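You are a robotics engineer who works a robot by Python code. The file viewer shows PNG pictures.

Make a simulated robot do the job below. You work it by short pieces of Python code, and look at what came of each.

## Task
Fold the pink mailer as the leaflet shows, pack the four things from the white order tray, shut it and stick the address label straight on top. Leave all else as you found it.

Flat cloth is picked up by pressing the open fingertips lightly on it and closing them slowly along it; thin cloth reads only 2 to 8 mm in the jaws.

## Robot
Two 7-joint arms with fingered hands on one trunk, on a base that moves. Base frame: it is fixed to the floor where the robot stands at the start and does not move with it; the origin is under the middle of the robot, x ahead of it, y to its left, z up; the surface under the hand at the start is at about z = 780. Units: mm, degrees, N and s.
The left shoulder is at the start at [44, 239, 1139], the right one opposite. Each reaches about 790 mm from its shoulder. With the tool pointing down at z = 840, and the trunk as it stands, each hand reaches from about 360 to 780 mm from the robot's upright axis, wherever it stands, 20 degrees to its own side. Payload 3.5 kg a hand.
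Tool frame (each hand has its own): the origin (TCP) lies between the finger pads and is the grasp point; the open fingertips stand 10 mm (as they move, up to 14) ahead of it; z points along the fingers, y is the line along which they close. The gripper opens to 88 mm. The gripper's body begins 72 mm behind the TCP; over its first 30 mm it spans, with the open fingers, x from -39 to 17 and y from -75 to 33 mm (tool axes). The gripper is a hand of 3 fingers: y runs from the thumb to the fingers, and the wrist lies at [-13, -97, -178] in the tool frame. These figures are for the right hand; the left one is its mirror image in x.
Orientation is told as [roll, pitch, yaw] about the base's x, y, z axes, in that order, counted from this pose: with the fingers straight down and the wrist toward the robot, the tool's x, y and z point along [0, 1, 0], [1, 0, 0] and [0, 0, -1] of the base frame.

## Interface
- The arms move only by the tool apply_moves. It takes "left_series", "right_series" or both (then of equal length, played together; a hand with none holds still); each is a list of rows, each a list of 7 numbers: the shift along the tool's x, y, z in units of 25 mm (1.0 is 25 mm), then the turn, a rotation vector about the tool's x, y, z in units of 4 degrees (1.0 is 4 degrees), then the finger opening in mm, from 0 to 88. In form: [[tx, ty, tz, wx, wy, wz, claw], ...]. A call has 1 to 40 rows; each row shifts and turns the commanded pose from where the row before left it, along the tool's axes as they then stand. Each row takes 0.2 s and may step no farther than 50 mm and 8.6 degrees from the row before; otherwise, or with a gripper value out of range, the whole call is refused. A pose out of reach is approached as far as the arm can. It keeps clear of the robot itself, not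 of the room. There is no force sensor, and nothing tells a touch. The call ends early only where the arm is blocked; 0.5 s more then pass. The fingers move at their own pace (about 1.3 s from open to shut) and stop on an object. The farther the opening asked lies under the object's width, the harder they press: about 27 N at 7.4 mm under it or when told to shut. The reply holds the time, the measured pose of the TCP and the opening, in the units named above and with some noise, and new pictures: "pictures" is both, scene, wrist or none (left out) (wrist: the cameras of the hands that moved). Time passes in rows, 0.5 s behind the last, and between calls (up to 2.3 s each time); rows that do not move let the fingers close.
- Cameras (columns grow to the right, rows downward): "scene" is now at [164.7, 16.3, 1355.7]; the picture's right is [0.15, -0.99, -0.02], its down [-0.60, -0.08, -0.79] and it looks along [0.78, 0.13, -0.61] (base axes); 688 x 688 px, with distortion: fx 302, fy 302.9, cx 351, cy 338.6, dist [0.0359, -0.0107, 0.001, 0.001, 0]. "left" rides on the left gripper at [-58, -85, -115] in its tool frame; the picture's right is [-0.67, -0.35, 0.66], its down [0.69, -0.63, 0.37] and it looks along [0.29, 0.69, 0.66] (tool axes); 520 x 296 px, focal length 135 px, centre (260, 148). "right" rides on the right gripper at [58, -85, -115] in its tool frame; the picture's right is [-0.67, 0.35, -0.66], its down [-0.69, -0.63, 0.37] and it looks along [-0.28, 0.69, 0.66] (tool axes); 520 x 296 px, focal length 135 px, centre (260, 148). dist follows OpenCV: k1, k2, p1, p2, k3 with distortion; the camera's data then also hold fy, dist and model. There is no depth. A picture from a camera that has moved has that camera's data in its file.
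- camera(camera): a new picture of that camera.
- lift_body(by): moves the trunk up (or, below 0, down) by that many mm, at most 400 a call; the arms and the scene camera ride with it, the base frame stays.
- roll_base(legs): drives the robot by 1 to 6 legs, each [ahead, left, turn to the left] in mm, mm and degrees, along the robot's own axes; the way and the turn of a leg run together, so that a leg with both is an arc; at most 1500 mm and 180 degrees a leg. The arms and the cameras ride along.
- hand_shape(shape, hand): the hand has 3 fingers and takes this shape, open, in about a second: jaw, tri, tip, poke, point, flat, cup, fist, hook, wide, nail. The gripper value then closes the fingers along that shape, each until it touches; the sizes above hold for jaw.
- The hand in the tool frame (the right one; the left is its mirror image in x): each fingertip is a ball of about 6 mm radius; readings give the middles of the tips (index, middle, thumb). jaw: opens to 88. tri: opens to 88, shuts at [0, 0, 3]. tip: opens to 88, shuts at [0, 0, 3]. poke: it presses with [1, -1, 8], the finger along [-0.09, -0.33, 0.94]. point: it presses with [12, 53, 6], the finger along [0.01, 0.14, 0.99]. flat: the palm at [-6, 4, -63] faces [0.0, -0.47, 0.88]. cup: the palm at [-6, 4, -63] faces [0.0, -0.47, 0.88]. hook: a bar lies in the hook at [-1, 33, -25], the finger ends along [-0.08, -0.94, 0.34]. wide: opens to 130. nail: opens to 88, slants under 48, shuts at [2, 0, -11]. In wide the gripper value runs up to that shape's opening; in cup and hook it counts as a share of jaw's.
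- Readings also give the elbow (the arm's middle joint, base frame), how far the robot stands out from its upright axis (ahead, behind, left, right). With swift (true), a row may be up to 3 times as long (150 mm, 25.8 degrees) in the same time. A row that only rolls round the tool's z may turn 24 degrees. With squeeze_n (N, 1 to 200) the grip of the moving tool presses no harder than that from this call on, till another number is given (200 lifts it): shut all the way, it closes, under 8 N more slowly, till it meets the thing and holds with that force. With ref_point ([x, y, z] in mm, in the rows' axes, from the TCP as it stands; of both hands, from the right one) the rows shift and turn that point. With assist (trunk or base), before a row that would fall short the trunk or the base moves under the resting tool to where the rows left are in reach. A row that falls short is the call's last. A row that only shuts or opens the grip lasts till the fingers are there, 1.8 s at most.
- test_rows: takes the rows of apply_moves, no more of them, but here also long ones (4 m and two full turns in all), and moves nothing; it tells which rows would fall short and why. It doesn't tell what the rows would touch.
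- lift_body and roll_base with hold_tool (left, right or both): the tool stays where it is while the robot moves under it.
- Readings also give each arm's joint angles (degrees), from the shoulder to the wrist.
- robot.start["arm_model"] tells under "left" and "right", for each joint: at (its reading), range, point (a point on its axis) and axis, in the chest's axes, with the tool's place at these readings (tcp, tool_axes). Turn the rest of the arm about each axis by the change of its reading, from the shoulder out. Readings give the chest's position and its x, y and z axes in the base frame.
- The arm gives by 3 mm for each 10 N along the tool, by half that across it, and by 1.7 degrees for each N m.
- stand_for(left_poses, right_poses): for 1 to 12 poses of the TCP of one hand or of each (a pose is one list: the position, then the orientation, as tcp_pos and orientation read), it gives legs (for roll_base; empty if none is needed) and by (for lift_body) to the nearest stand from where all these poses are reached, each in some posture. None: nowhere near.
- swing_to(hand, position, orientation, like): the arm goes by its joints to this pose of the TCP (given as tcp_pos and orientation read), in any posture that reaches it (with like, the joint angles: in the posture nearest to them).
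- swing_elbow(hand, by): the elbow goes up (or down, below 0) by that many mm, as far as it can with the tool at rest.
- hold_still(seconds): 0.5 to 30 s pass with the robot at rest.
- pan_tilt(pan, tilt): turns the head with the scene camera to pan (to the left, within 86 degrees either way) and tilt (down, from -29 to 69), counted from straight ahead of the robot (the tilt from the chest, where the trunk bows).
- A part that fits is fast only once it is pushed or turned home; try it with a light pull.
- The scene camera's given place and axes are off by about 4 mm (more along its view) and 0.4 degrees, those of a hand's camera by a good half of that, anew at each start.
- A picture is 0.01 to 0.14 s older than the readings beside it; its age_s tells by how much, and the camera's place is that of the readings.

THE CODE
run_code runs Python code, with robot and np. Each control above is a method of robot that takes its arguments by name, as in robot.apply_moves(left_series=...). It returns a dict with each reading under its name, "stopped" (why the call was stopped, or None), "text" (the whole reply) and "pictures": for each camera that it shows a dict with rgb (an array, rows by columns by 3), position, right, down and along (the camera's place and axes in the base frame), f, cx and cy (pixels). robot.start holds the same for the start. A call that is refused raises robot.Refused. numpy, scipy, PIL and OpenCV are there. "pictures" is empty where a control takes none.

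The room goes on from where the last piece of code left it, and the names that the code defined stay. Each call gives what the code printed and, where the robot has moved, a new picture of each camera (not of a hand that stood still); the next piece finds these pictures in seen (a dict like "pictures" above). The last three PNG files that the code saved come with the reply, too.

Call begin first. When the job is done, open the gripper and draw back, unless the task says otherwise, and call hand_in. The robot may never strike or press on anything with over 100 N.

Request:
begin()

```text
The code runs in /workdir/runs/start0.
time: 0.0
left_tcp_pos: [253.9, 537.0, 1063.7]
left_orientation: [0.0, 0.0, 0.0]
left_width: 87.8
left_shape: jaw
left_fingertips: [[-5.8, 49.1, 1.9], [9.3, 50.8, 2.5], [0.5, -50.2, 1.0]]
left_joint angles: [-39.5, 63.4, 78.8, 119.8, 127.9, -104.4, 30.9]
left_elbow: [-83.8, 509.2, 1081.9]
right_tcp_pos: [574.2, -76.1, 1077.5]
right_orientation: [-0.1, 0.1, 0.0]
right_width: 87.4
right_shape: jaw
right_fingertips: [[4.7, 48.7, 2.6], [-9.1, 50.4, 2.2], [-0.3, -50.0, 1.0]]
right_joint angles: [77.6, 26.5, -26.1, 95.1, 92.3, -145.3, 105.6]
right_elbow: [365.7, -282.1, 1072.7]
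trunk travel left (down, up): [-215.0, 240.0]
robot x, y, heading: [3.5, 3.9, 0.0]
stands out: [638.0, 230.0, 607.0, 350.0]
chest position: [18.6, 2.0, 1137.5]
chest axes: [[0.988, -0.0002, -0.1541], [0.0, 1.0, -0.0015], [0.1541, 0.0015, 0.988]]
head pan, tilt: [8.9, 28.7]
at 0 s; pictures: scene, right, left
```

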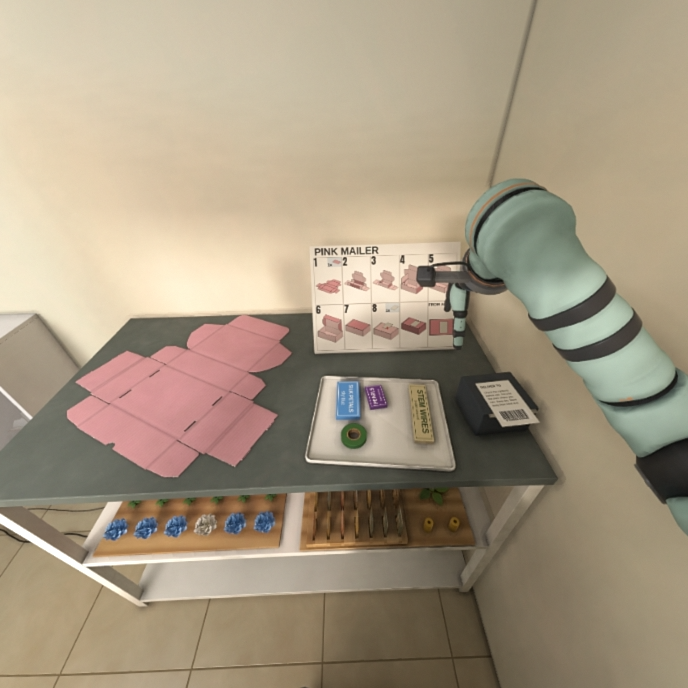

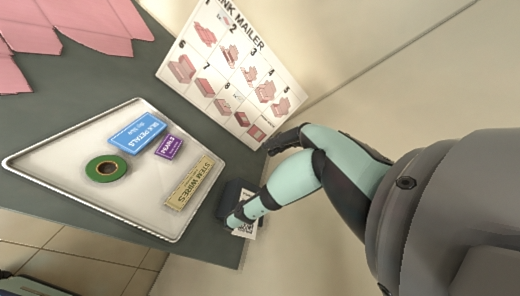

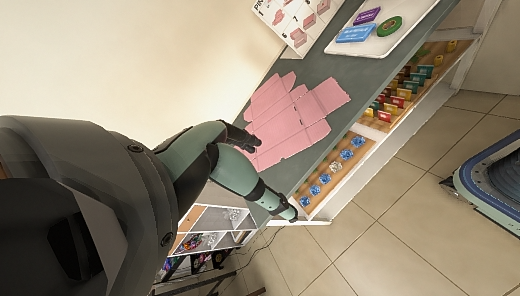

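```python
import pprint, os
from PIL import Image
s=robot.start
for k,v in s.items():
    if k not in('pictures','text'): print(k, pprint.pformat(v,width=200))
for k,p in s['pictures'].items():
    print(k,{a:b for a,b in p.items() if a!='rgb'})
print([m for m in dir(robot) if not m.startswith('_')])
im=Image.fromarray(s['pictures']['scene']['rgb'])
im.crop((300,230,480,370)).resize((1260,980),Image.LANCZOS).save('a.png')
im.crop((50,300,310,490)).resize((1300,950),Image.LANCZOS).save('b.png')
print(os.getcwd(),os.listdir('.'))
```

```text
stopped None
time 0.0
left_tcp_pos [253.9, 537.0, 1063.7]
left_orientation [0.0, 0.0, 0.0]
left_width 87.8
left_shape 'jaw'
left_fingertips [[-5.8, 49.1, 1.9], [9.3, 50.8, 2.5], [0.5, -50.2, 1.0]]
left_joint angles [-39.5, 63.4, 78.8, 119.8, 127.9, -104.4, 30.9]
left_elbow [-83.8, 509.2, 1081.9]
right_tcp_pos [574.2, -76.1, 1077.5]
right_orientation [-0.1, 0.1, 0.0]
right_width 87.4
right_shape 'jaw'
right_fingertips [[4.7, 48.7, 2.6], [-9.1, 50.4, 2.2], [-0.3, -50.0, 1.0]]
right_joint angles [77.6, 26.5, -26.1, 95.1, 92.3, -145.3, 105.6]
right_elbow [365.7, -282.1, 1072.7]
trunk travel left (down, up) [-215.0, 240.0]
robot x, y, heading [3.5, 3.9, 0.0]
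stands out [638.0, 230.0, 607.0, 350.0]
chest position [18.6, 2.0, 1137.5]
chest axes [[0.988, -0.0002, -0.1541], [0.0, 1.0, -0.0015], [0.1541, 0.0015, 0.988]]
head pan, tilt [8.9, 28.7]
arm_model {'left': {'at': [-39.54, 63.43, 78.78, 119.82, 127.89, -104.39, 30.88],
          'axis': [[0.0009, -0.9549, -0.2969],
                   [0.7725, 0.1892, -0.6062],
                   [0.4398, -0.848, 0.2958],
                   [0.6686, 0.0892, -0.7383],
                   [-0.739, -0.0316, -0.673],
                   [-0.6682, -0.7436, 0.0254],
                   [-0.7191, -0.0028, 0.6949]],
          'point': [[37.3, 171.3, 1.2], [24.6, 237.3, 5.6], [-15.1, 313.9, -21.1], [-90.5, 507.8, -66.0], [-25.3, 539.4, -3.1], [118.3, 545.5, 127.7], [157.9, 545.7, 89.5]],
          'range': [[-66.0, 170.0], [-23.0, 147.0], [-147.0, 147.0], [2.0, 144.0], [-164.0, 164.0], [-164.0, 164.0], [-172.0, 172.0]],
          'slides': [False, False, False, False, False, False, False],
          'tcp': [241.8, 533.5, -32.9],
          'tool_axes': [[-0.0005, 1.0, 0.0035], [0.9878, 0.0, 0.1561], [0.1561, 0.0035, -0.9877]]},
 'right': {'at': [77.63, 26.52, -26.13, 95.11, 92.29, -145.28, 105.57],
           'axis': [[-0.0004, -0.9558, 0.2941],
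                    [-0.2121, -0.2873, -0.9341],
                    [0.9642, -0.217, -0.1523],
                    [-0.0492, -0.711, 0.7014],
                    [0.1735, 0.6855, 0.7071],
                    [0.9395, 0.2321, 0.2519],
                    [0.7185, 0.0015, -0.6956]],
           'point': [[37.4, -174.7, 0.6], [56.8, -237.5, 15.5], [143.9, -257.1, 1.8], [354.7, -283.5, -10.2], [399.0, -225.3, 51.9], [432.7, -92.1, 189.3], [472.2, -92.0, 151.1]],
           'range': [[-66.0, 170.0], [-23.0, 147.0], [-147.0, 147.0], [2.0, 144.0], [-164.0, 164.0], [-164.0, 164.0], [-172.0, 172.0]],
           'slides': [False, False, False, False, False, False, False],
           'tcp': [556.0, -79.0, 28.7],
           'tool_axes': [[-0.0001, 1.0, 0.0021], [0.9879, -0.0002, 0.1552], [0.1552, 0.0021, -0.9879]]}}
scene {'position': array([ 164.7,   16.3, 1355.7]), 'right': array([ 0.1525, -0.988 , -0.0223]), 'down': array([-0.6045, -0.0754, -0.793 ]), 'along': array([ 0.7818,  0.1344, -0.6088]), 'f': 302.0, 'cx': 351.0, 'cy': 338.6, 'fy': 302.9, 'dist': array([ 0.0359, -0.0107,  0.001 ,  0.001 ,  0.    ]), 'model': 'radial', 'age_s': 0.054}
right {'position': array([ 488.1,  -16.9, 1191.4]), 'right': array([ 0.3483, -0.6694,  0.6562]), 'down': array([-0.6312, -0.685 , -0.3637]), 'along': array([ 0.6929, -0.2875, -0.6611]), 'f': 135.3, 'cx': 260.0, 'cy': 148.0, 'age_s': 0.041}
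left {'position': array([ 169.9,  478.4, 1177.7]), 'right': array([-0.3474, -0.6712, -0.6548]), 'down': array([-0.6294,  0.6845, -0.3677]), 'along': array([ 0.6951,  0.2844, -0.6603]), 'f': 135.3, 'cx': 260.0, 'cy': 148.0, 'age_s': 0.038}
['Refused', 'start']
/workdir/runs/start0 ['now.json', '.link', '.new', 'a.png', '.mark', '.shown', 'printed.txt', 'pics', 'b.png']
at 0 s; pictures: a.png, b.png
```

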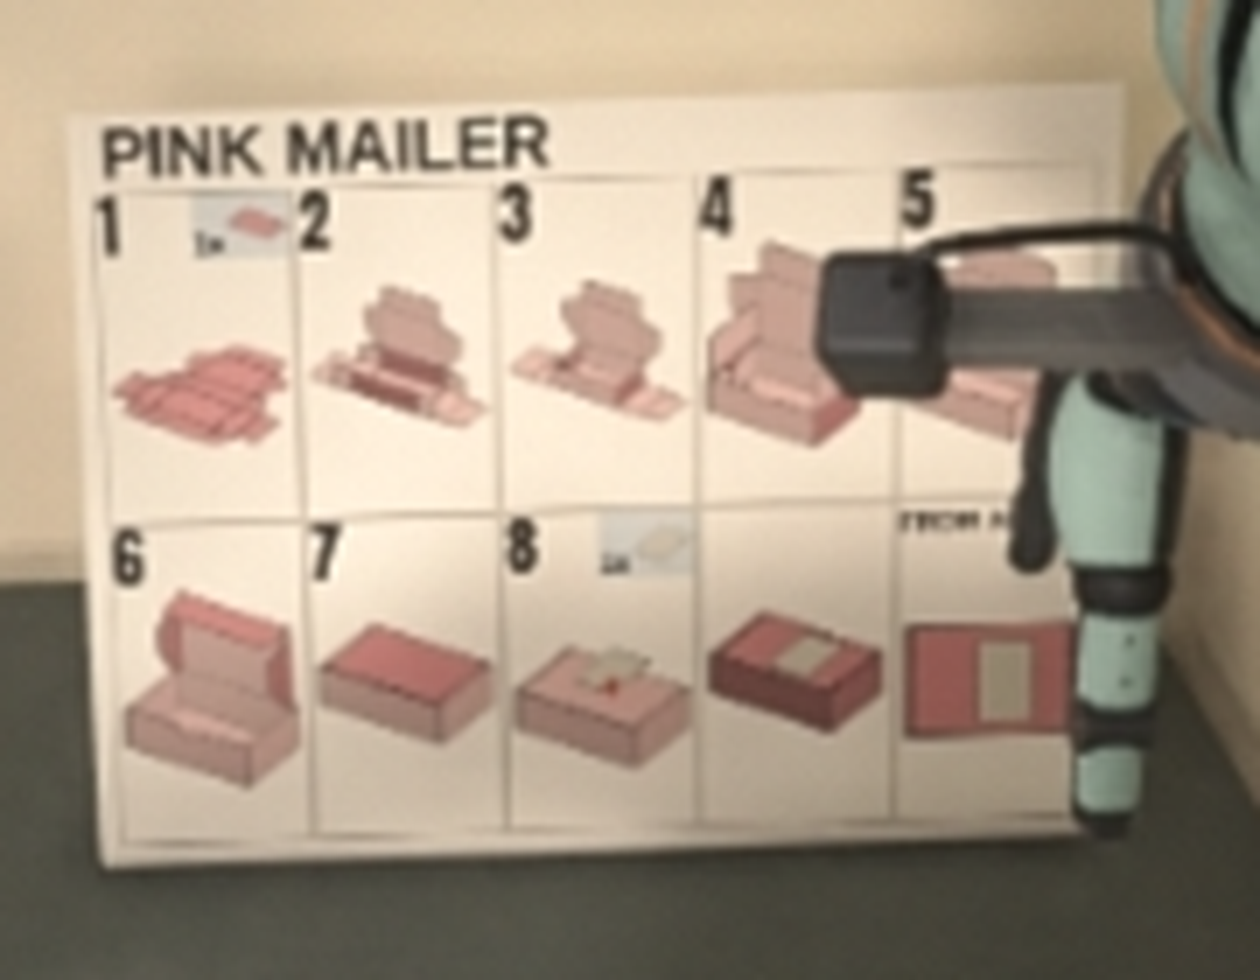

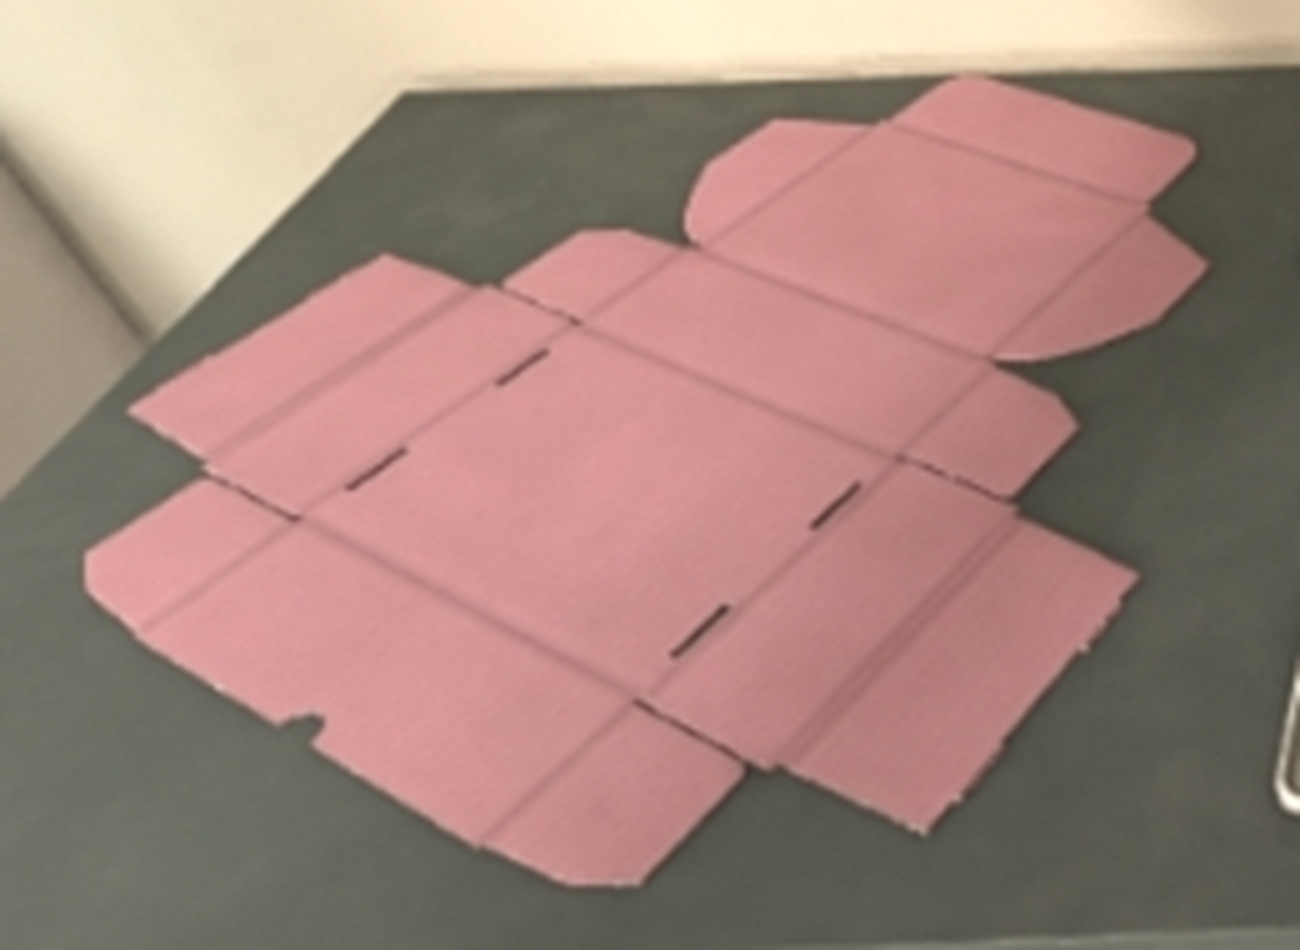

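```python
lib = r'''
import numpy as np, cv2
from PIL import Image, ImageDraw
from scipy.spatial.transform import Rotation as Rot, Slerp
np.set_printoptions(precision=1,suppress=True,linewidth=160)
R0=np.array([[0,1,0],[1,0,0],[0,0,-1.]]).T
def ori2R(o): return Rot.from_euler('xyz',o,degrees=True).as_matrix()@R0
def R2ori(R): return Rot.from_matrix(R@R0.T).as_euler('xyz',degrees=True)
def A(*a): return np.array(a if len(a)>1 else a[0],float)
def unit(v): v=np.array(v,float); return v/np.linalg.norm(v)
def camK(p):
    return np.array([[p['f'],0,p['cx']],[0,p.get('fy',p['f']),p['cy']],[0,0,1.]]), np.array(p.get('dist',np.zeros(5)),float)
def camR(p): return np.array([p['right'],p['down'],p['along']],float)
def ray(p,uv):
    K,d=camK(p)
    n=cv2.undistortPoints(np.array(uv,float).reshape(-1,1,2),K,d).reshape(-1,2)
    v=np.c_[n,np.ones(len(n))]@camR(p)
    return v/np.linalg.norm(v,axis=1)[:,None]
def onz(p,uv,z):
    v=ray(p,uv); o=np.array(p['position'],float)
    r=o+v*((z-o[2])/v[:,2])[:,None]
    return r[0] if np.ndim(uv)==1 else r
def proj(p,X):
    K,d=camK(p); X=np.array(X,float); one=X.ndim==1
    c=(X.reshape(-1,3)-np.array(p['position']))@camR(p).T
    x=c[:,0]/c[:,2]; y=c[:,1]/c[:,2]; r2=x*x+y*y
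    k=1+d[0]*r2+d[1]*r2*r2+d[4]*r2**3
    xd=x*k+2*d[2]*x*y+d[3]*(r2+2*x*x); yd=y*k+d[2]*(r2+2*y*y)+2*d[3]*x*y
    u=np.c_[K[0,0]*xd+K[0,2],K[1,1]*yd+K[1,2]]
    u[c[:,2]<=1]=-1e4
    return u[0] if one else u
def tri(obs):
    M=np.zeros((3,3));b=np.zeros(3)
    for p,uv in obs:
        v=ray(p,uv)[0];Q=np.eye(3)-np.outer(v,v);M+=Q;b+=Q@np.array(p['position'])
    X=np.linalg.solve(M,b)
    return X,[np.round(proj(p,X)-np.array(uv),1) for p,uv in obs]
def warp(p,O,U,V,w,h,s):
    # picture of plane O + U*col/s + V*row/s
    cc,rr=np.meshgrid(np.arange(int(w*s)),np.arange(int(h*s)))
    X=np.array(O,float)+cc.reshape(-1,1)/s*np.array(U,float)+rr.reshape(-1,1)/s*np.array(V,float)
    u=proj(p,X).astype(np.float32)
    return cv2.remap(p['rgb'],u[:,0].reshape(cc.shape),u[:,1].reshape(cc.shape),cv2.INTER_CUBIC)
def top(p,x0,x1,y0,y1,z,s=2,name='top.png',grid=50):
    im=Image.fromarray(warp(p,[x1,y1,z],[0,-1,0],[-1,0,0],y1-y0,x1-x0,s))
    d=ImageDraw.Draw(im,'RGBA')
    if grid:
        for x in range(int(np.ceil(x0/grid)*grid),int(x1)+1,grid):
            d.line([(0,(x1-x)*s),(im.width,(x1-x)*s)],fill=(0,255,255,60)); d.text((2,(x1-x)*s),str(x),fill=(255,255,0,255))
        for y in range(int(np.ceil(y0/grid)*grid),int(y1)+1,grid):
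            d.line([((y1-y)*s,0),((y1-y)*s,im.height)],fill=(0,255,255,60)); d.text(((y1-y)*s+2,2),str(y),fill=(255,255,0,255))
    if name: im.save(name)
    return im
def crop(p,box,k=4,name='c.png',grid=20):
    im=Image.fromarray(p['rgb']).crop(box); im=im.resize((int(im.width*k),int(im.height*k)),Image.BICUBIC)
    d=ImageDraw.Draw(im,'RGBA')
    if grid:
        for u in range(int(np.ceil(box[0]/grid)*grid),box[2],grid):
            x=(u-box[0]+.5)*k; d.line([(x,0),(x,8)],fill=(255,255,0,255)); d.text((x+2,8),str(u),fill=(255,255,0,255))
        for v in range(int(np.ceil(box[1]/grid)*grid),box[3],grid):
            y=(v-box[1]+.5)*k; d.line([(0,y),(8,y)],fill=(255,255,0,255)); d.text((10,y-5),str(v),fill=(255,255,0,255))
    if name: im.save(name)
    return im
'''
open('lib.py','w').write(lib); exec(lib)
p=robot.start['pictures']['scene']
top(p,350,1150,-450,900,780,s=1.1)
```

```text
at 0 s; pictures: top.png
```

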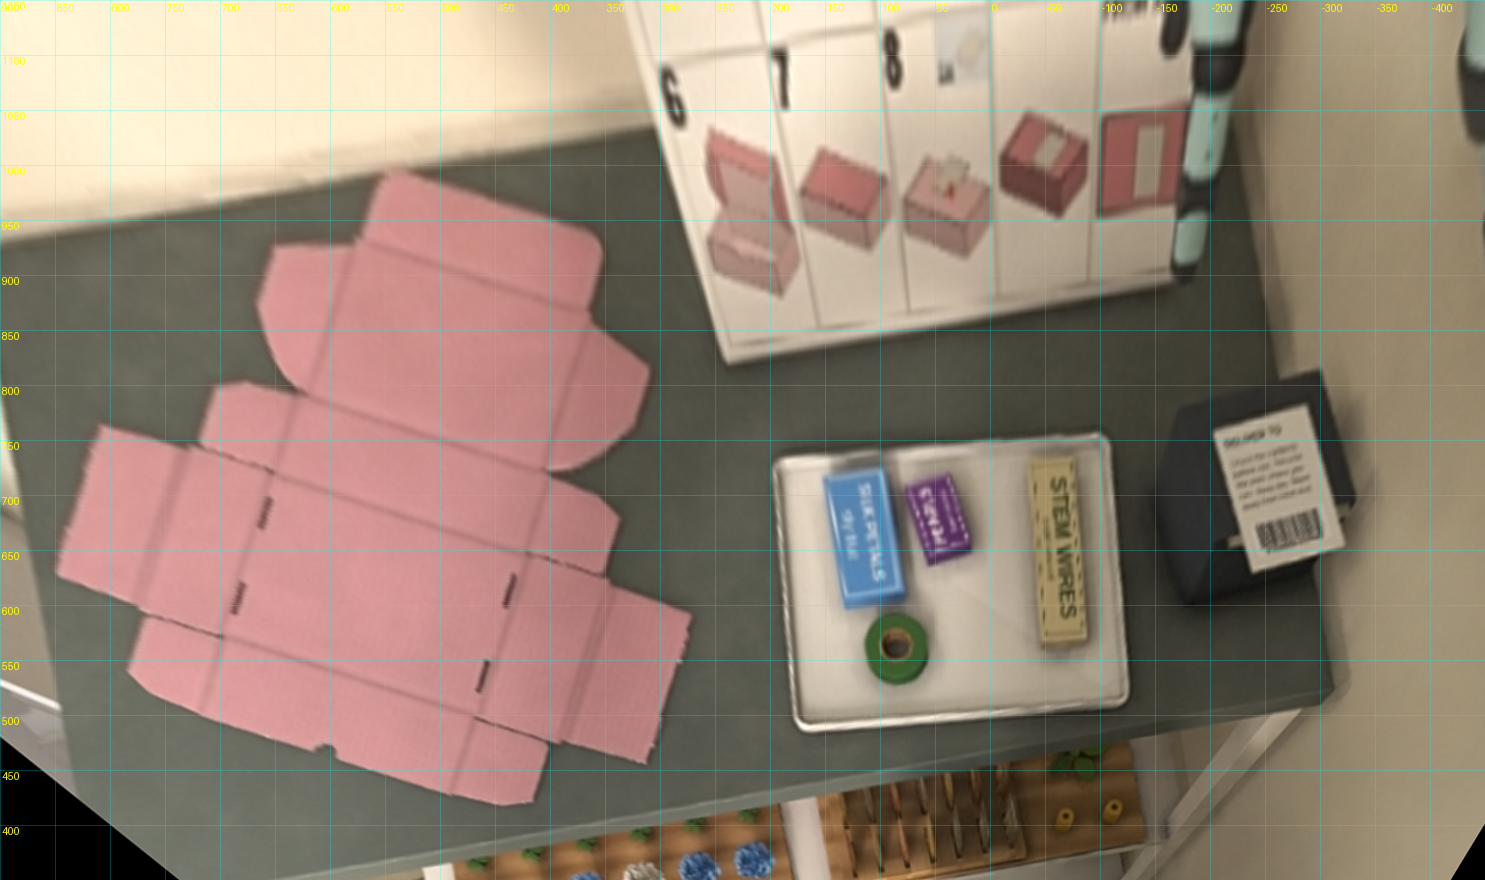

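```python
lib2 = r'''
class S: pass
if 'st' not in globals():
    st=S(); st.r=dict(robot.start); st.cmd={}; st.w={'left':88.,'right':88.}
def upd(r):
    for k,v in r.items():
        if k!='pictures': st.r[k]=v
    return r
def meas(h): return A(st.r[h+'_tcp_pos']), ori2R(st.r[h+'_orientation'])
def sync(*hs):
    for h in (hs or ('left','right')): st.cmd[h]=meas(h)
def show(r=None):
    r=st.r
    s='t=%.1f '%r['time']
    for h in ('left','right'): s+='| %s %s %s w%.1f '%(h[0].upper(),A(r[h+'_tcp_pos']),A(r[h+'_orientation']),r[h+'_width'])
    if r.get('stopped'): s+=' STOPPED: '+str(r['stopped'])
    print(s)
def rows_from(h,poses,start=None):
    p,R=start or st.cmd[h]; rows=[]
    for q,Q,w in poses:
        d=R.T@(q-p)/25; a=Rot.from_matrix(R.T@Q).as_rotvec(degrees=True)/4
        rows.append([float(x) for x in (*d,*a,w)]); p,R=q,Q
    return rows
def nsteps(a,b,v,av): 
    return max(1,int(np.ceil(max(np.linalg.norm(b[0]-a[0])/v,np.degrees(Rot.from_matrix(a[1].T@b[1]).magnitude())/av)-1e-6)))
def interp(a,b,n):
    rv=Rot.from_matrix(a[1].T@b[1]).as_rotvec()
    return [(a[0]+(b[0]-a[0])*t,a[1]@Rot.from_rotvec(rv*t).as_matrix(),a[2]+(b[2]-a[2])*t) for t in np.arange(1,n+1)/n]
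def norm_wp(prev,wp):
    if wp is None: return prev
    if not isinstance(wp,tuple): wp=(wp,)
    p=prev[0] if wp[0] is None else A(wp[0])
    R=prev[1] if len(wp)<2 or wp[1] is None else (ori2R(wp[1]) if np.ndim(wp[1])==1 else np.array(wp[1]))
    w=prev[2] if len(wp)<3 or wp[2] is None else wp[2]
    return (p,R,w)
def plan(L=None,R=None,v=30,av=7):
    W={h:x for h,x in (('left',L),('right',R)) if x is not None}
    n=max(len(x) for x in W.values())
    cur={h:(*st.cmd[h],st.w[h]) for h in W}; out={h:[] for h in W}
    for i in range(n):
        nx={h:norm_wp(cur[h],W[h][i] if i<len(W[h]) else None) for h in W}
        k=max(nsteps(cur[h],nx[h],v,av) for h in W)
        for h in W: out[h]+=interp(cur[h],nx[h],k)
        cur=nx
    return out
def play(out,verbose=True,**kw):
    n=len(next(iter(out.values()))); r=None
    for i in range(0,n,40):
        args={h+'_series':rows_from(h,out[h][i:i+40]) for h in out}
        r=upd(robot.apply_moves(**args,**kw))
        for h in out:
            q=out[h][min(n,i+40)-1]; st.cmd[h]=(q[0],q[1]); st.w[h]=q[2]
        if r['stopped']:
            print('STOP',r['text'][:600]); sync(*out.keys()); break
    if verbose:
        show()
        for h in out:
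            m=meas(h); e=m[0]-st.cmd[h][0]; ea=Rot.from_matrix(m[1]@st.cmd[h][1].T).as_rotvec(degrees=True)
            print('   err',h,e,ea)
    return r
def go(L=None,R=None,v=30,av=7,**kw): return play(plan(L,R,v,av),**kw)
def test(L=None,R=None,v=50,av=8.5):
    out=plan(L,R,v,av)
    r=robot.test_rows(**{h+'_series':rows_from(h,out[h][:40]) for h in out}); print(r['text']); return r
def cam(c): return robot.camera(camera=c)['pictures'][c]
def shape(h,s):
    r=upd(robot.hand_shape(shape=s,hand=h)); st.w[h]={'wide':130}.get(s,88); return r
'''
open('lib2.py','w').write(lib2); exec(lib2); sync()
r=go(R=[([520,-230,1080],[0,0,0])])
print(r['text'])
r=upd(robot.pan_tilt(pan=0,tilt=25)); p=r['pictures']['scene']
crop(p,(240,250,440,400),6,'a.png',grid=0)
```

```text
STOP time: 0.9
left_tcp_pos: [253.3, 537.7, 1064.3]
left_orientation: [-0.1, 0.1, 0.0]
left_width: 87.9
left_shape: jaw
left_fingertips: [[-5.8, 49.1, 1.9], [9.3, 50.8, 2.5], [0.5, -50.2, 1.0]]
left_joint angles: [-39.6, 63.6, 78.7, 120.0, 127.9, -104.3, 31.2]
left_elbow: [-81.1, 511.8, 1085.9]
right_tcp_pos: [568.7, -84.7, 1078.1]
right_orientation: [-0.2, 0.1, 0.0]
right_width: 87.5
right_shape: jaw
right_fingertips: [[4.7, 48.7, 2.6], [-9.1, 50.4, 2.2], [-0.3, -50.0, 1.0]]
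right_joint angles: [77.4, 29.7, -27.6, 97.2, 94.5, -143.9, 106.3]
right_elbow: [362.8, -296.7, 1077.8]
right joints allow a
t=0.9 | L [ 253.3  537.7 1064.3] [-0.1  0.1  0. ] w87.9 | R [ 568.7  -84.7 1078.1] [-0.2  0.1  0. ] w87.5  STOPPED: stopped in row 2 (right hand): the arm was blocked; the commanded pose is now the measured one
   err right [0. 0. 0.] [0. 0. 0.]
time: 0.9
left_tcp_pos: [253.3, 537.7, 1064.3]
left_orientation: [-0.1, 0.1, 0.0]
left_width: 87.9
left_shape: jaw
left_fingertips: [[-5.8, 49.1, 1.9], [9.3, 50.8, 2.5], [0.5, -50.2, 1.0]]
left_joint angles: [-39.6, 63.6, 78.7, 120.0, 127.9, -104.3, 31.2]
left_elbow: [-81.1, 511.8, 1085.9]
right_tcp_pos: [568.7, -84.7, 1078.1]
right_orientation: [-0.2, 0.1, 0.0]
right_width: 87.5
right_shape: jaw
right_fingertips: [[4.7, 48.7, 2.6], [-9.1, 50.4, 2.2], [-0.3, -50.0, 1.0]]
right_joint angles: [77.4, 29.7, -27.6, 97.2, 94.5, -143.9, 106.3]
right_elbow: [362.8, -296.7, 1077.8]
right joints allow a turn about the tool's z of: [80.0, -120.0]
trunk travel left (down, up): [-215.0, 239.0]
robot x, y, heading: [3.5, 4.0, 0.0]
stands out: [633.0, 230.0, 609.0, 364.0]
chest position: [16.7, 3.7, 1137.5]
chest axes: [[0.9882, -0.0006, -0.1531], [0.0, 1.0, -0.0038], [0.1531, 0.0037, 0.9882]]
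head pan, tilt: [8.9, 28.7]
stopped in row 2 (right hand): the arm was blocked; the commanded pose is now the measured one
at 2 s; pictures: scene, right, a.png
```

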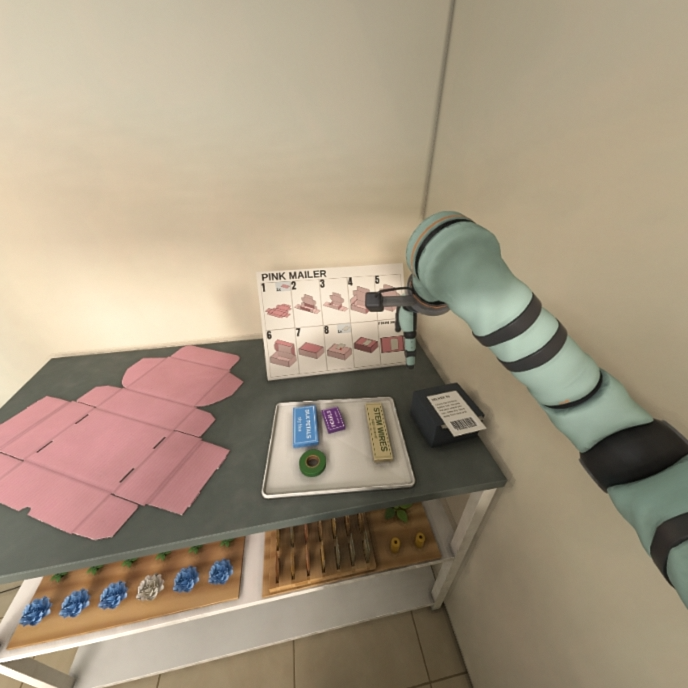

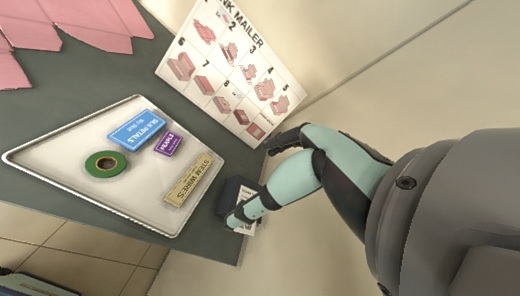

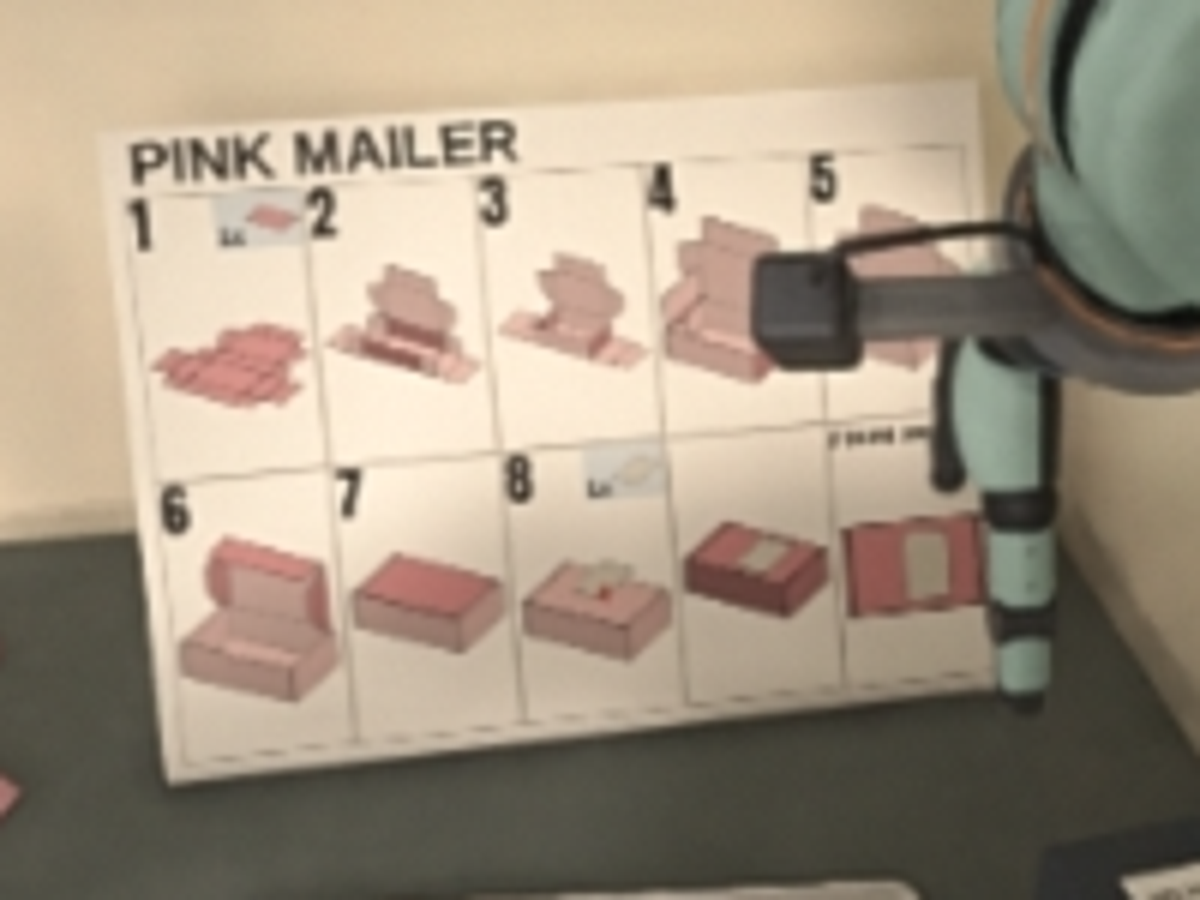

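```python
r=go(R=[([580,-40,1080],[0,0,0])],v=20)
print(st.r['right_elbow'],st.r['stands out'])
ims=[]
P={}
for pan,tilt in ((-60,45),(60,45),(10,69)):
    r=upd(robot.pan_tilt(pan=pan,tilt=tilt)); P[pan]=r['pictures']['scene']; ims.append(P[pan]['rgb'])
Image.fromarray(np.hstack(ims)).save('a.png')
```

```text
t=3.6 | L [ 254.4  536.6 1064.1] [0.  0.1 0. ] w87.9 | R [ 579.7  -41.3 1081.6] [ 0.2 -0.2  0. ] w87.5 
   err right [-0.3 -1.3  1.6] [ 0.2 -0.2  0. ]
[376.3, -267.0, 1096.3] [643.0, 230.0, 607.0, 336.0]
at 9 s; pictures: scene, right
```

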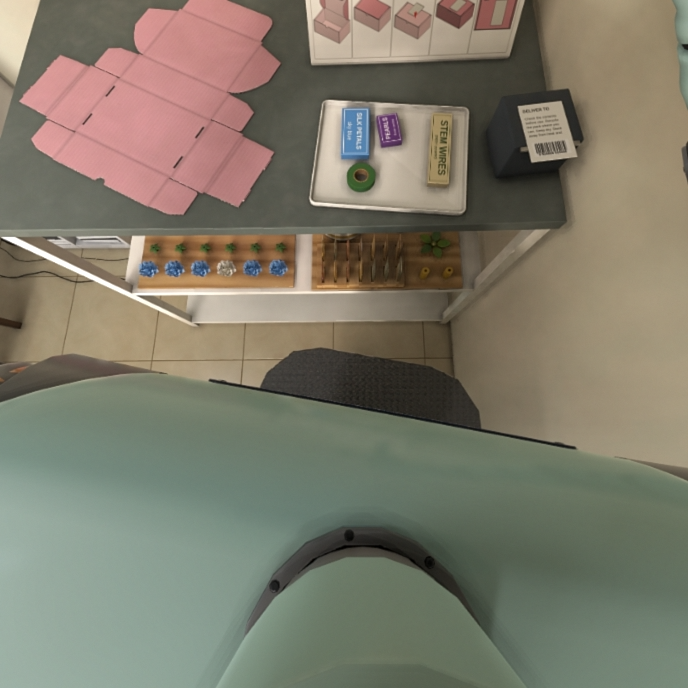

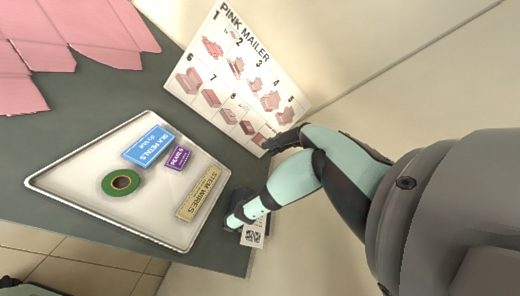

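View /workdir/runs/start0/a.png

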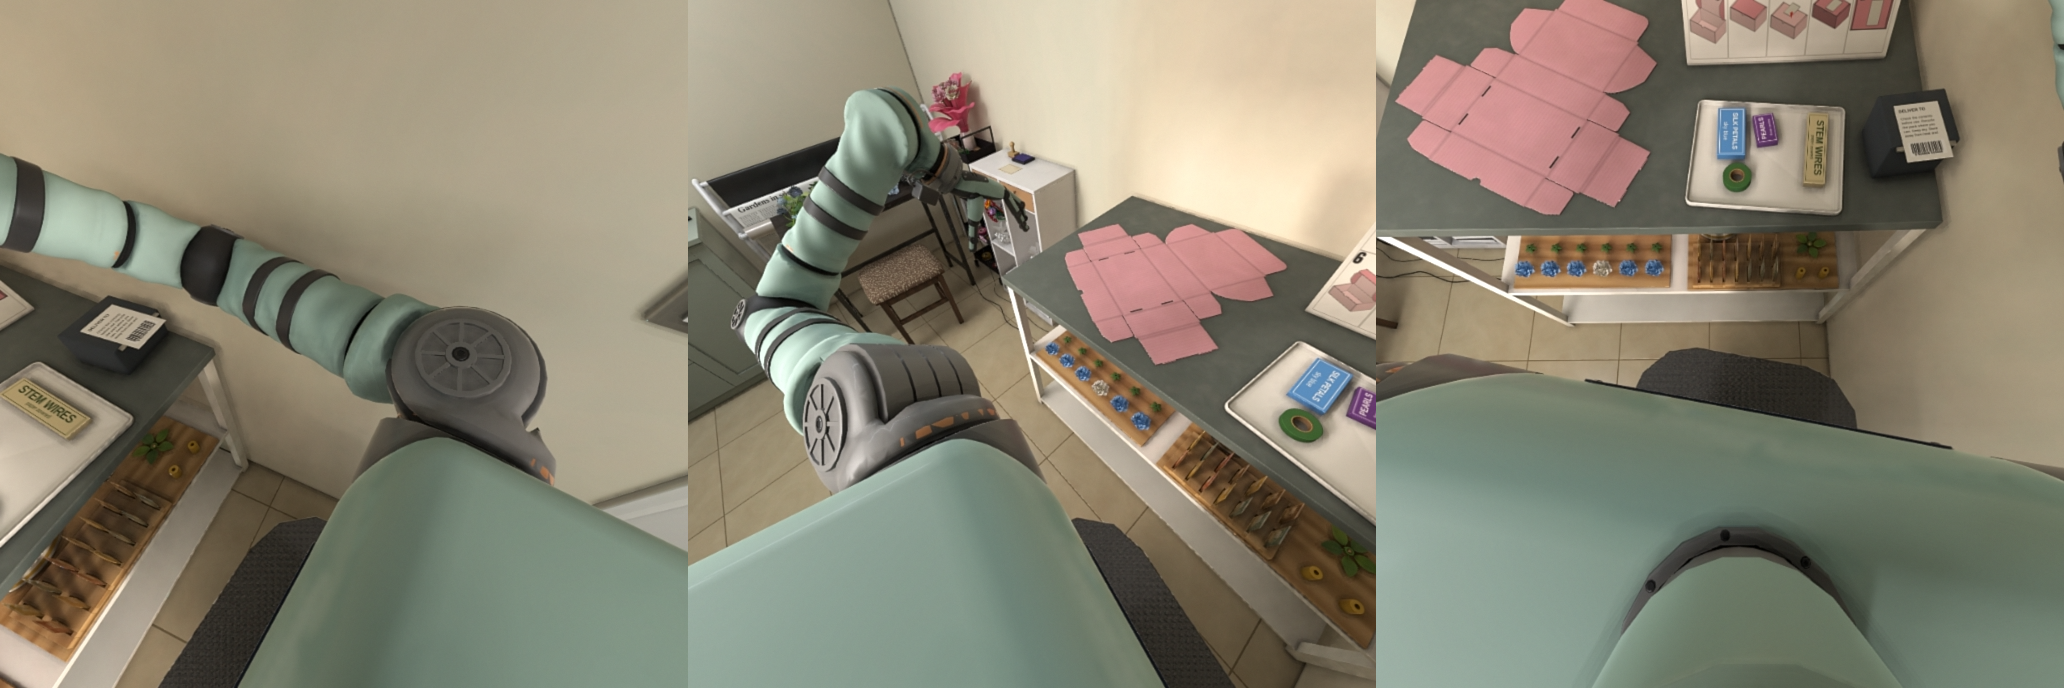

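```python
p=P[10]
for z in (0,150,250,350): print(z,onz(p,[[330,349],[262,385],[480,420],[450,380]],z).tolist())
print('edge',onz(p,[[10,229],[560,220]],780))
print('legs',onz(p,[[192,325],[445,324]],0))
print('wall', onz(p,[[451,330],[455,375]],0))
r=upd(robot.roll_base(legs=[[0,220,0]])); sync(); show(); print(st.r['robot x, y, heading'])
r=upd(robot.pan_tilt(pan=0,tilt=30))
```

```text
0 [[337.509660125307, 177.91529872553056, 0.0], [134.00025101003183, 437.505231076437, 0.0], [152.30853692988487, -486.32515412638, 0.0], [293.0645656952249, -350.8466366977603, 0.0]]
150 [[312.7456997376111, 158.87667050580168, 150.0], [132.58880849817078, 388.67889642109304, 150.0], [148.7962354155927, -429.1428001492098, 150.0], [273.40063909311067, -309.21031822724, 150.0]]
250 [[296.2363928124805, 146.1842516926491, 250.0], [131.64784682359675, 356.1280066508638, 250.0], [146.45470107273124, -391.02123083109626, 250.0], [260.2913546917012, -281.45277258022656, 250.0]]
350 [[279.72708588735, 133.49183287949654, 350.0], [130.7068851490227, 323.57711688063455, 350.0], [144.11316672986982, -352.89966151298273, 350.0], [247.18207029029168, -253.69522693321306, 350.0]]
edge [[ 337.6  740.2  780. ]
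 [ 524.2 -302.5  780. ]]
legs [[ 340.8  812.4    0. ]
 [ 534.1 -304.     0. ]]
wall [[ 511.2 -332.6    0. ]
 [ 317.8 -369.3    0. ]]
t=10.8 | L [ 252.3  760.3 1062.6] [-0.3  0.2  0.1] w87.9 | R [ 580.   184.2 1082.9] [ 0.  -0.2  0.1] w87.5 
[-2.3, 217.6, 0.3]
at 12 s; pictures: scene, right, left
```

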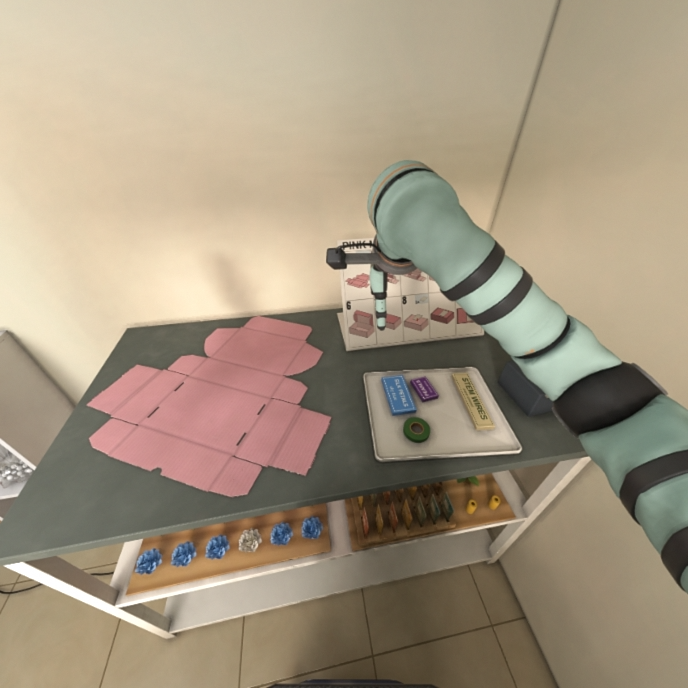

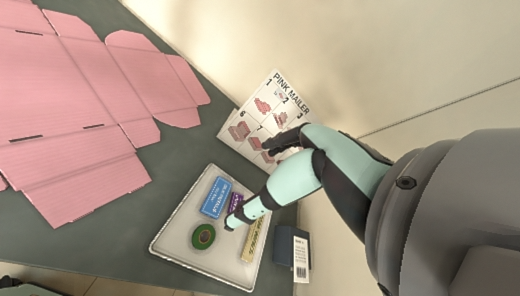

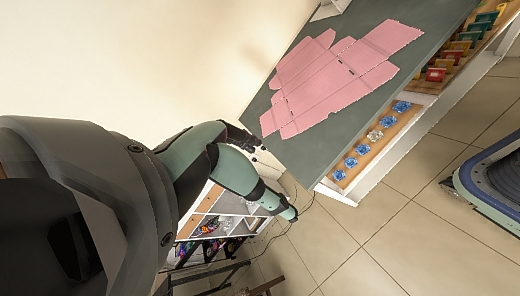

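```python
p0=robot.start['pictures']['scene']; p1=seen['scene']
print('leaf TL',tri([(p0,(309.5,246)),(p1,(336,241))]))
print('leaf BL',tri([(p0,(314,353.5)),(p1,(346,349.5))]))
print('tray FL',tri([(p0,(306,461)),(p1,(376,461))]))
top(p1,350,1050,200,950,780,s=1.5,name='t1.png')
top(P[10],350,1050,200,950,780,s=1.5,name='t2.png')
```

```text
leaf TL (array([ 968.6,  265.6, 1044.5]), [array([0. , 0.6]), array([-0. , -0.6])])
leaf BL (array([812.1, 238.1, 788.6]), [array([ 0. , -0.6]), array([0. , 0.6])])
tray FL (array([486.7, 172.6, 779.3]), [array([-0. ,  0.2]), array([ 0. , -0.2])])
at 12 s; pictures: t1.png, t2.png
```

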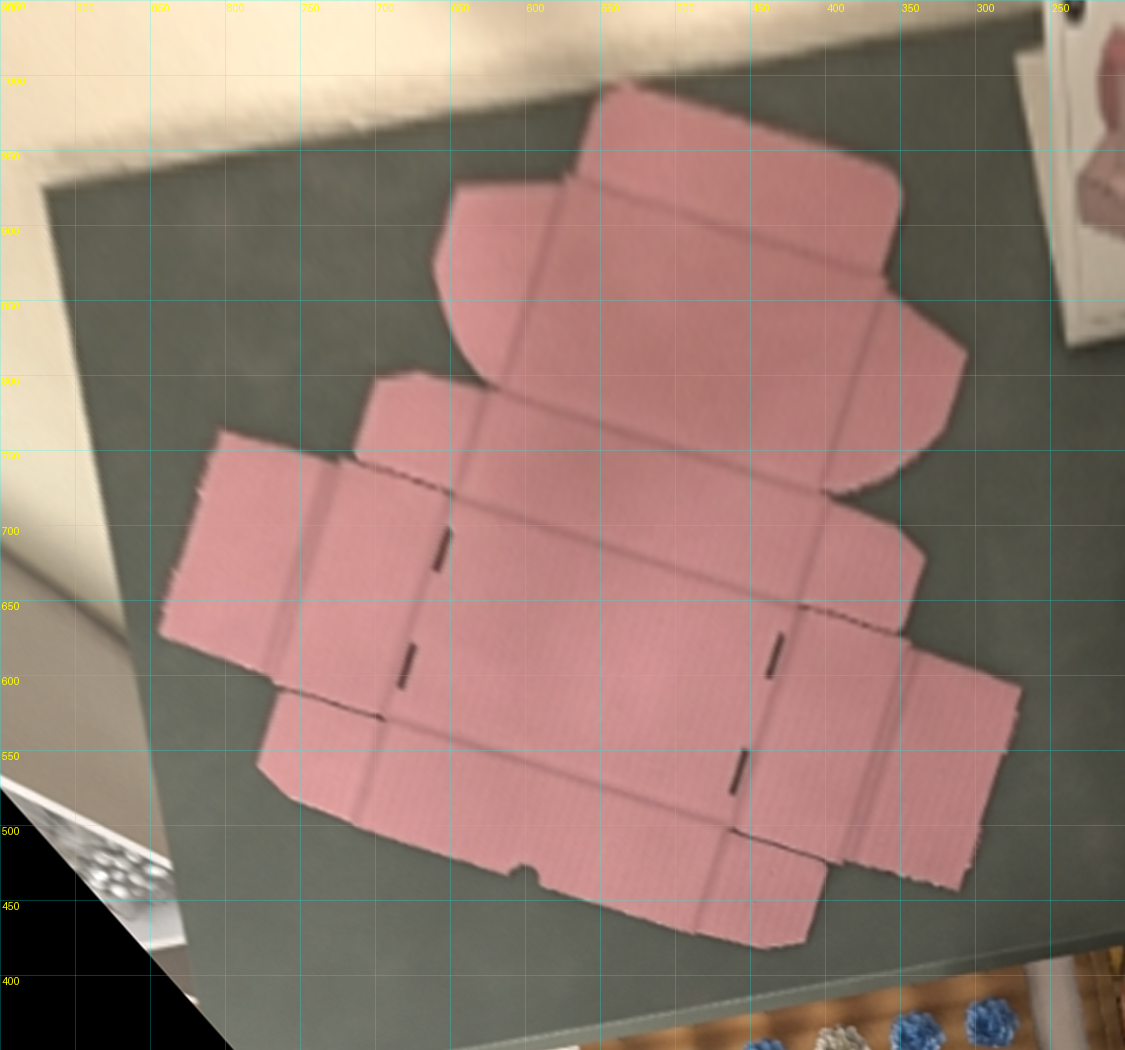

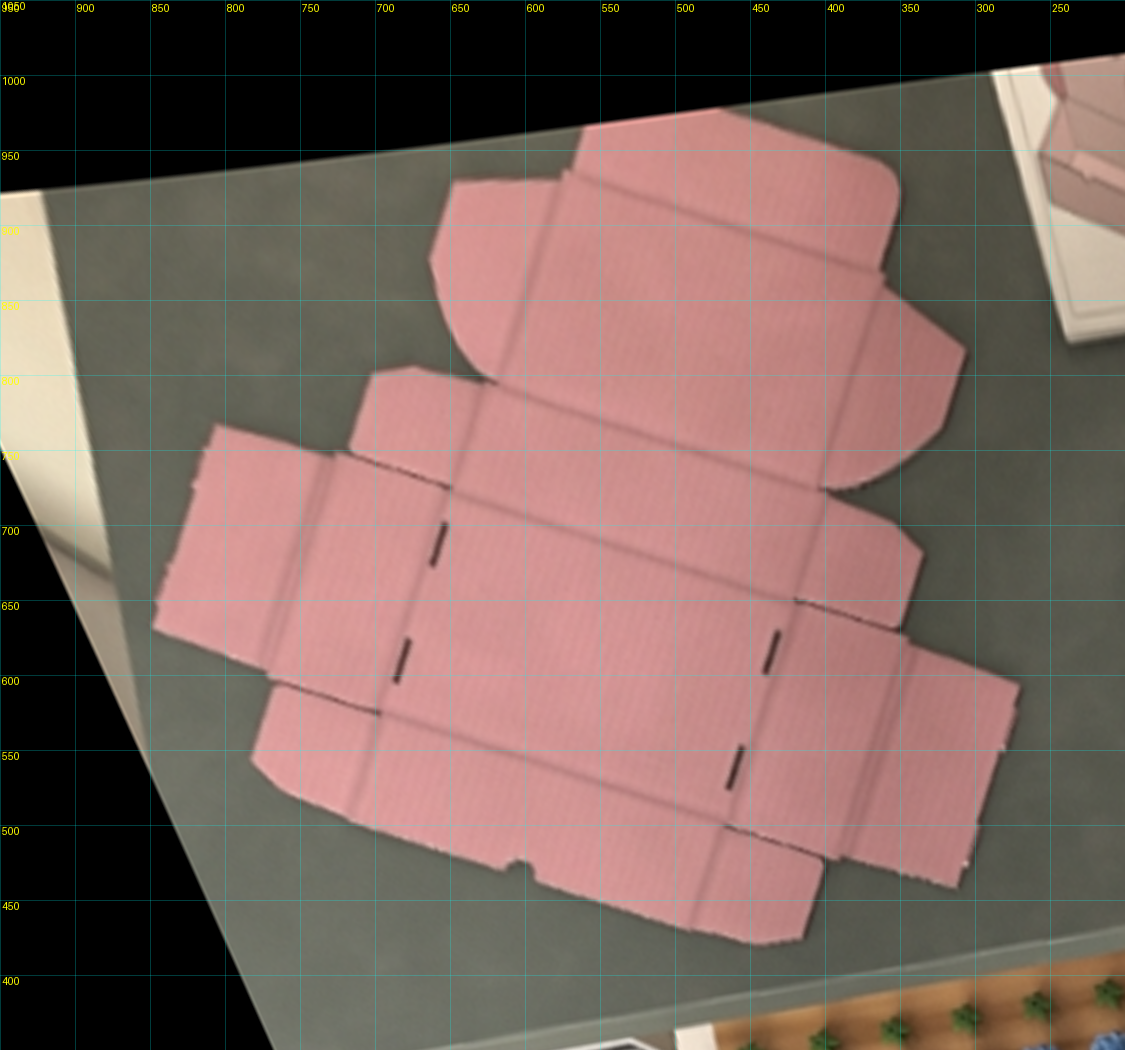

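```python
r=test(R=[([760,120,1010],[0,-25,0],10)])
r=test(R=[([800,120,1010],[0,-35,0],10)])
```

```text
every row is in reach
right fingertips at the last pose, as now bent (base frame): [[805.0, 121.0, 1028.0], [806.0, 107.0, 1028.0], [715.0, 116.0, 987.0]]
every row is in reach
right fingertips at the last pose, as now bent (base frame): [[841.0, 121.0, 1036.0], [843.0, 107.0, 1035.0], [759.0, 116.0, 980.0]]
at 12 s; pictures: scene
```

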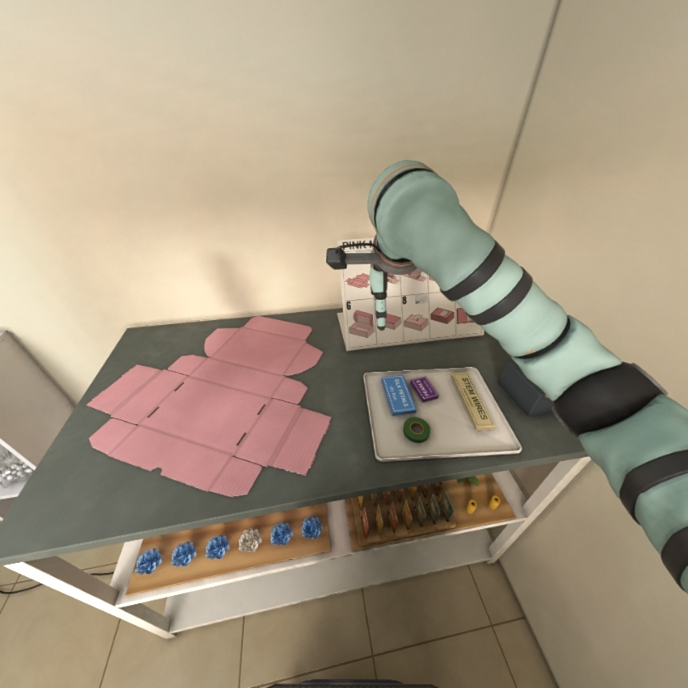

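```python
r=upd(robot.roll_base(legs=[[0,0,10],[70,0,0]])); sync(); show(); print(st.r['robot x, y, heading'],r['stopped'])
r=go(R=[(None,None,5)])
r=test(R=[([700,130,1040],[0,-10,10],5),([830,130,1000],[0,-10,10],5)])
```

```text
t=14.6 | L [ 225.6  804.6 1065.5] [ 0.1  0.  10.1] w87.9 | R [ 647.7  295.4 1082.2] [ 0.3 -0.1 10.2] w87.5 
[67.8, 229.1, 10.2] None
t=16.5 | L [ 224.6  806.  1065.8] [ 0.1  0.  10.1] w87.9 | R [ 645.7  294.5 1081.7] [ 0.3 -0.1 10.2] w6.6 
   err right [-2.  -0.9 -0.5] [0. 0. 0.]
every row is in reach
right fingertips at the last pose, as now bent (base frame): [[835.0, 135.0, 999.0], [839.0, 122.0, 999.0], [822.0, 128.0, 997.0]]
at 16 s; pictures: scene, right, left
```

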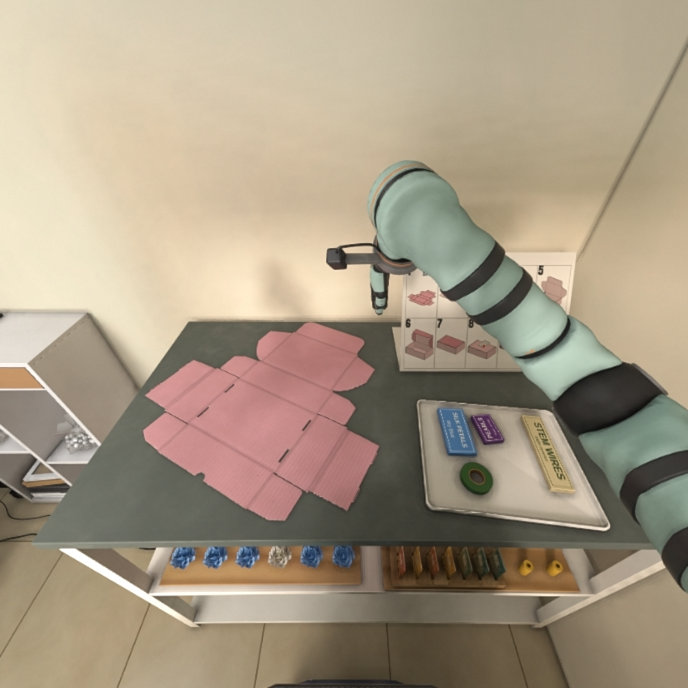

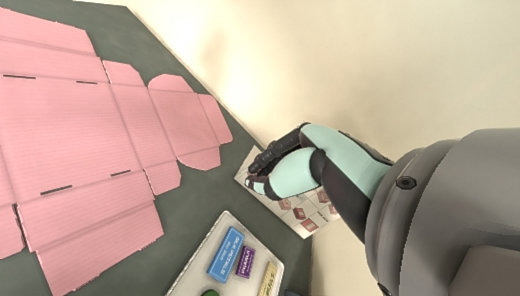

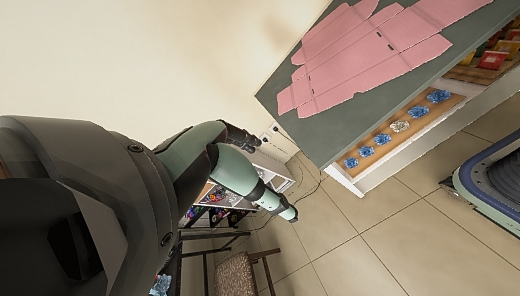

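```python
r=go(R=[([700,130,1040],[0,-10,10],5),([840,110,975],[0,-10,10],5)])
print(st.r['right_elbow'])
LO=A(968.6,265.6,1044.5); LU=unit([0.176,-0.984,0]); LV=unit(A(812.1,238.1,788.6)-LO)
def leaf(p,u0,u1,v0,v1,s=4,name='leaf.png'):
    Image.fromarray(warp(p,LO+LU*u0+LV*v0,LU,LV,u1-u0,v1-v0,s)).save(name)
pa=cam('right'); leaf(pa,0,430,0,310,3)
```

```text
t=19.4 | L [ 224.8  806.  1065.8] [ 0.1  0.  10.1] w87.9 | R [839.6 108.6 974.3] [  0.  -10.1  10.2] w3.9 
   err right [-0.4 -1.4 -0.7] [ 0.  -0.1  0.2]
[469.6, -46.4, 1047.9]
at 19 s; pictures: scene, right, leaf.png
```

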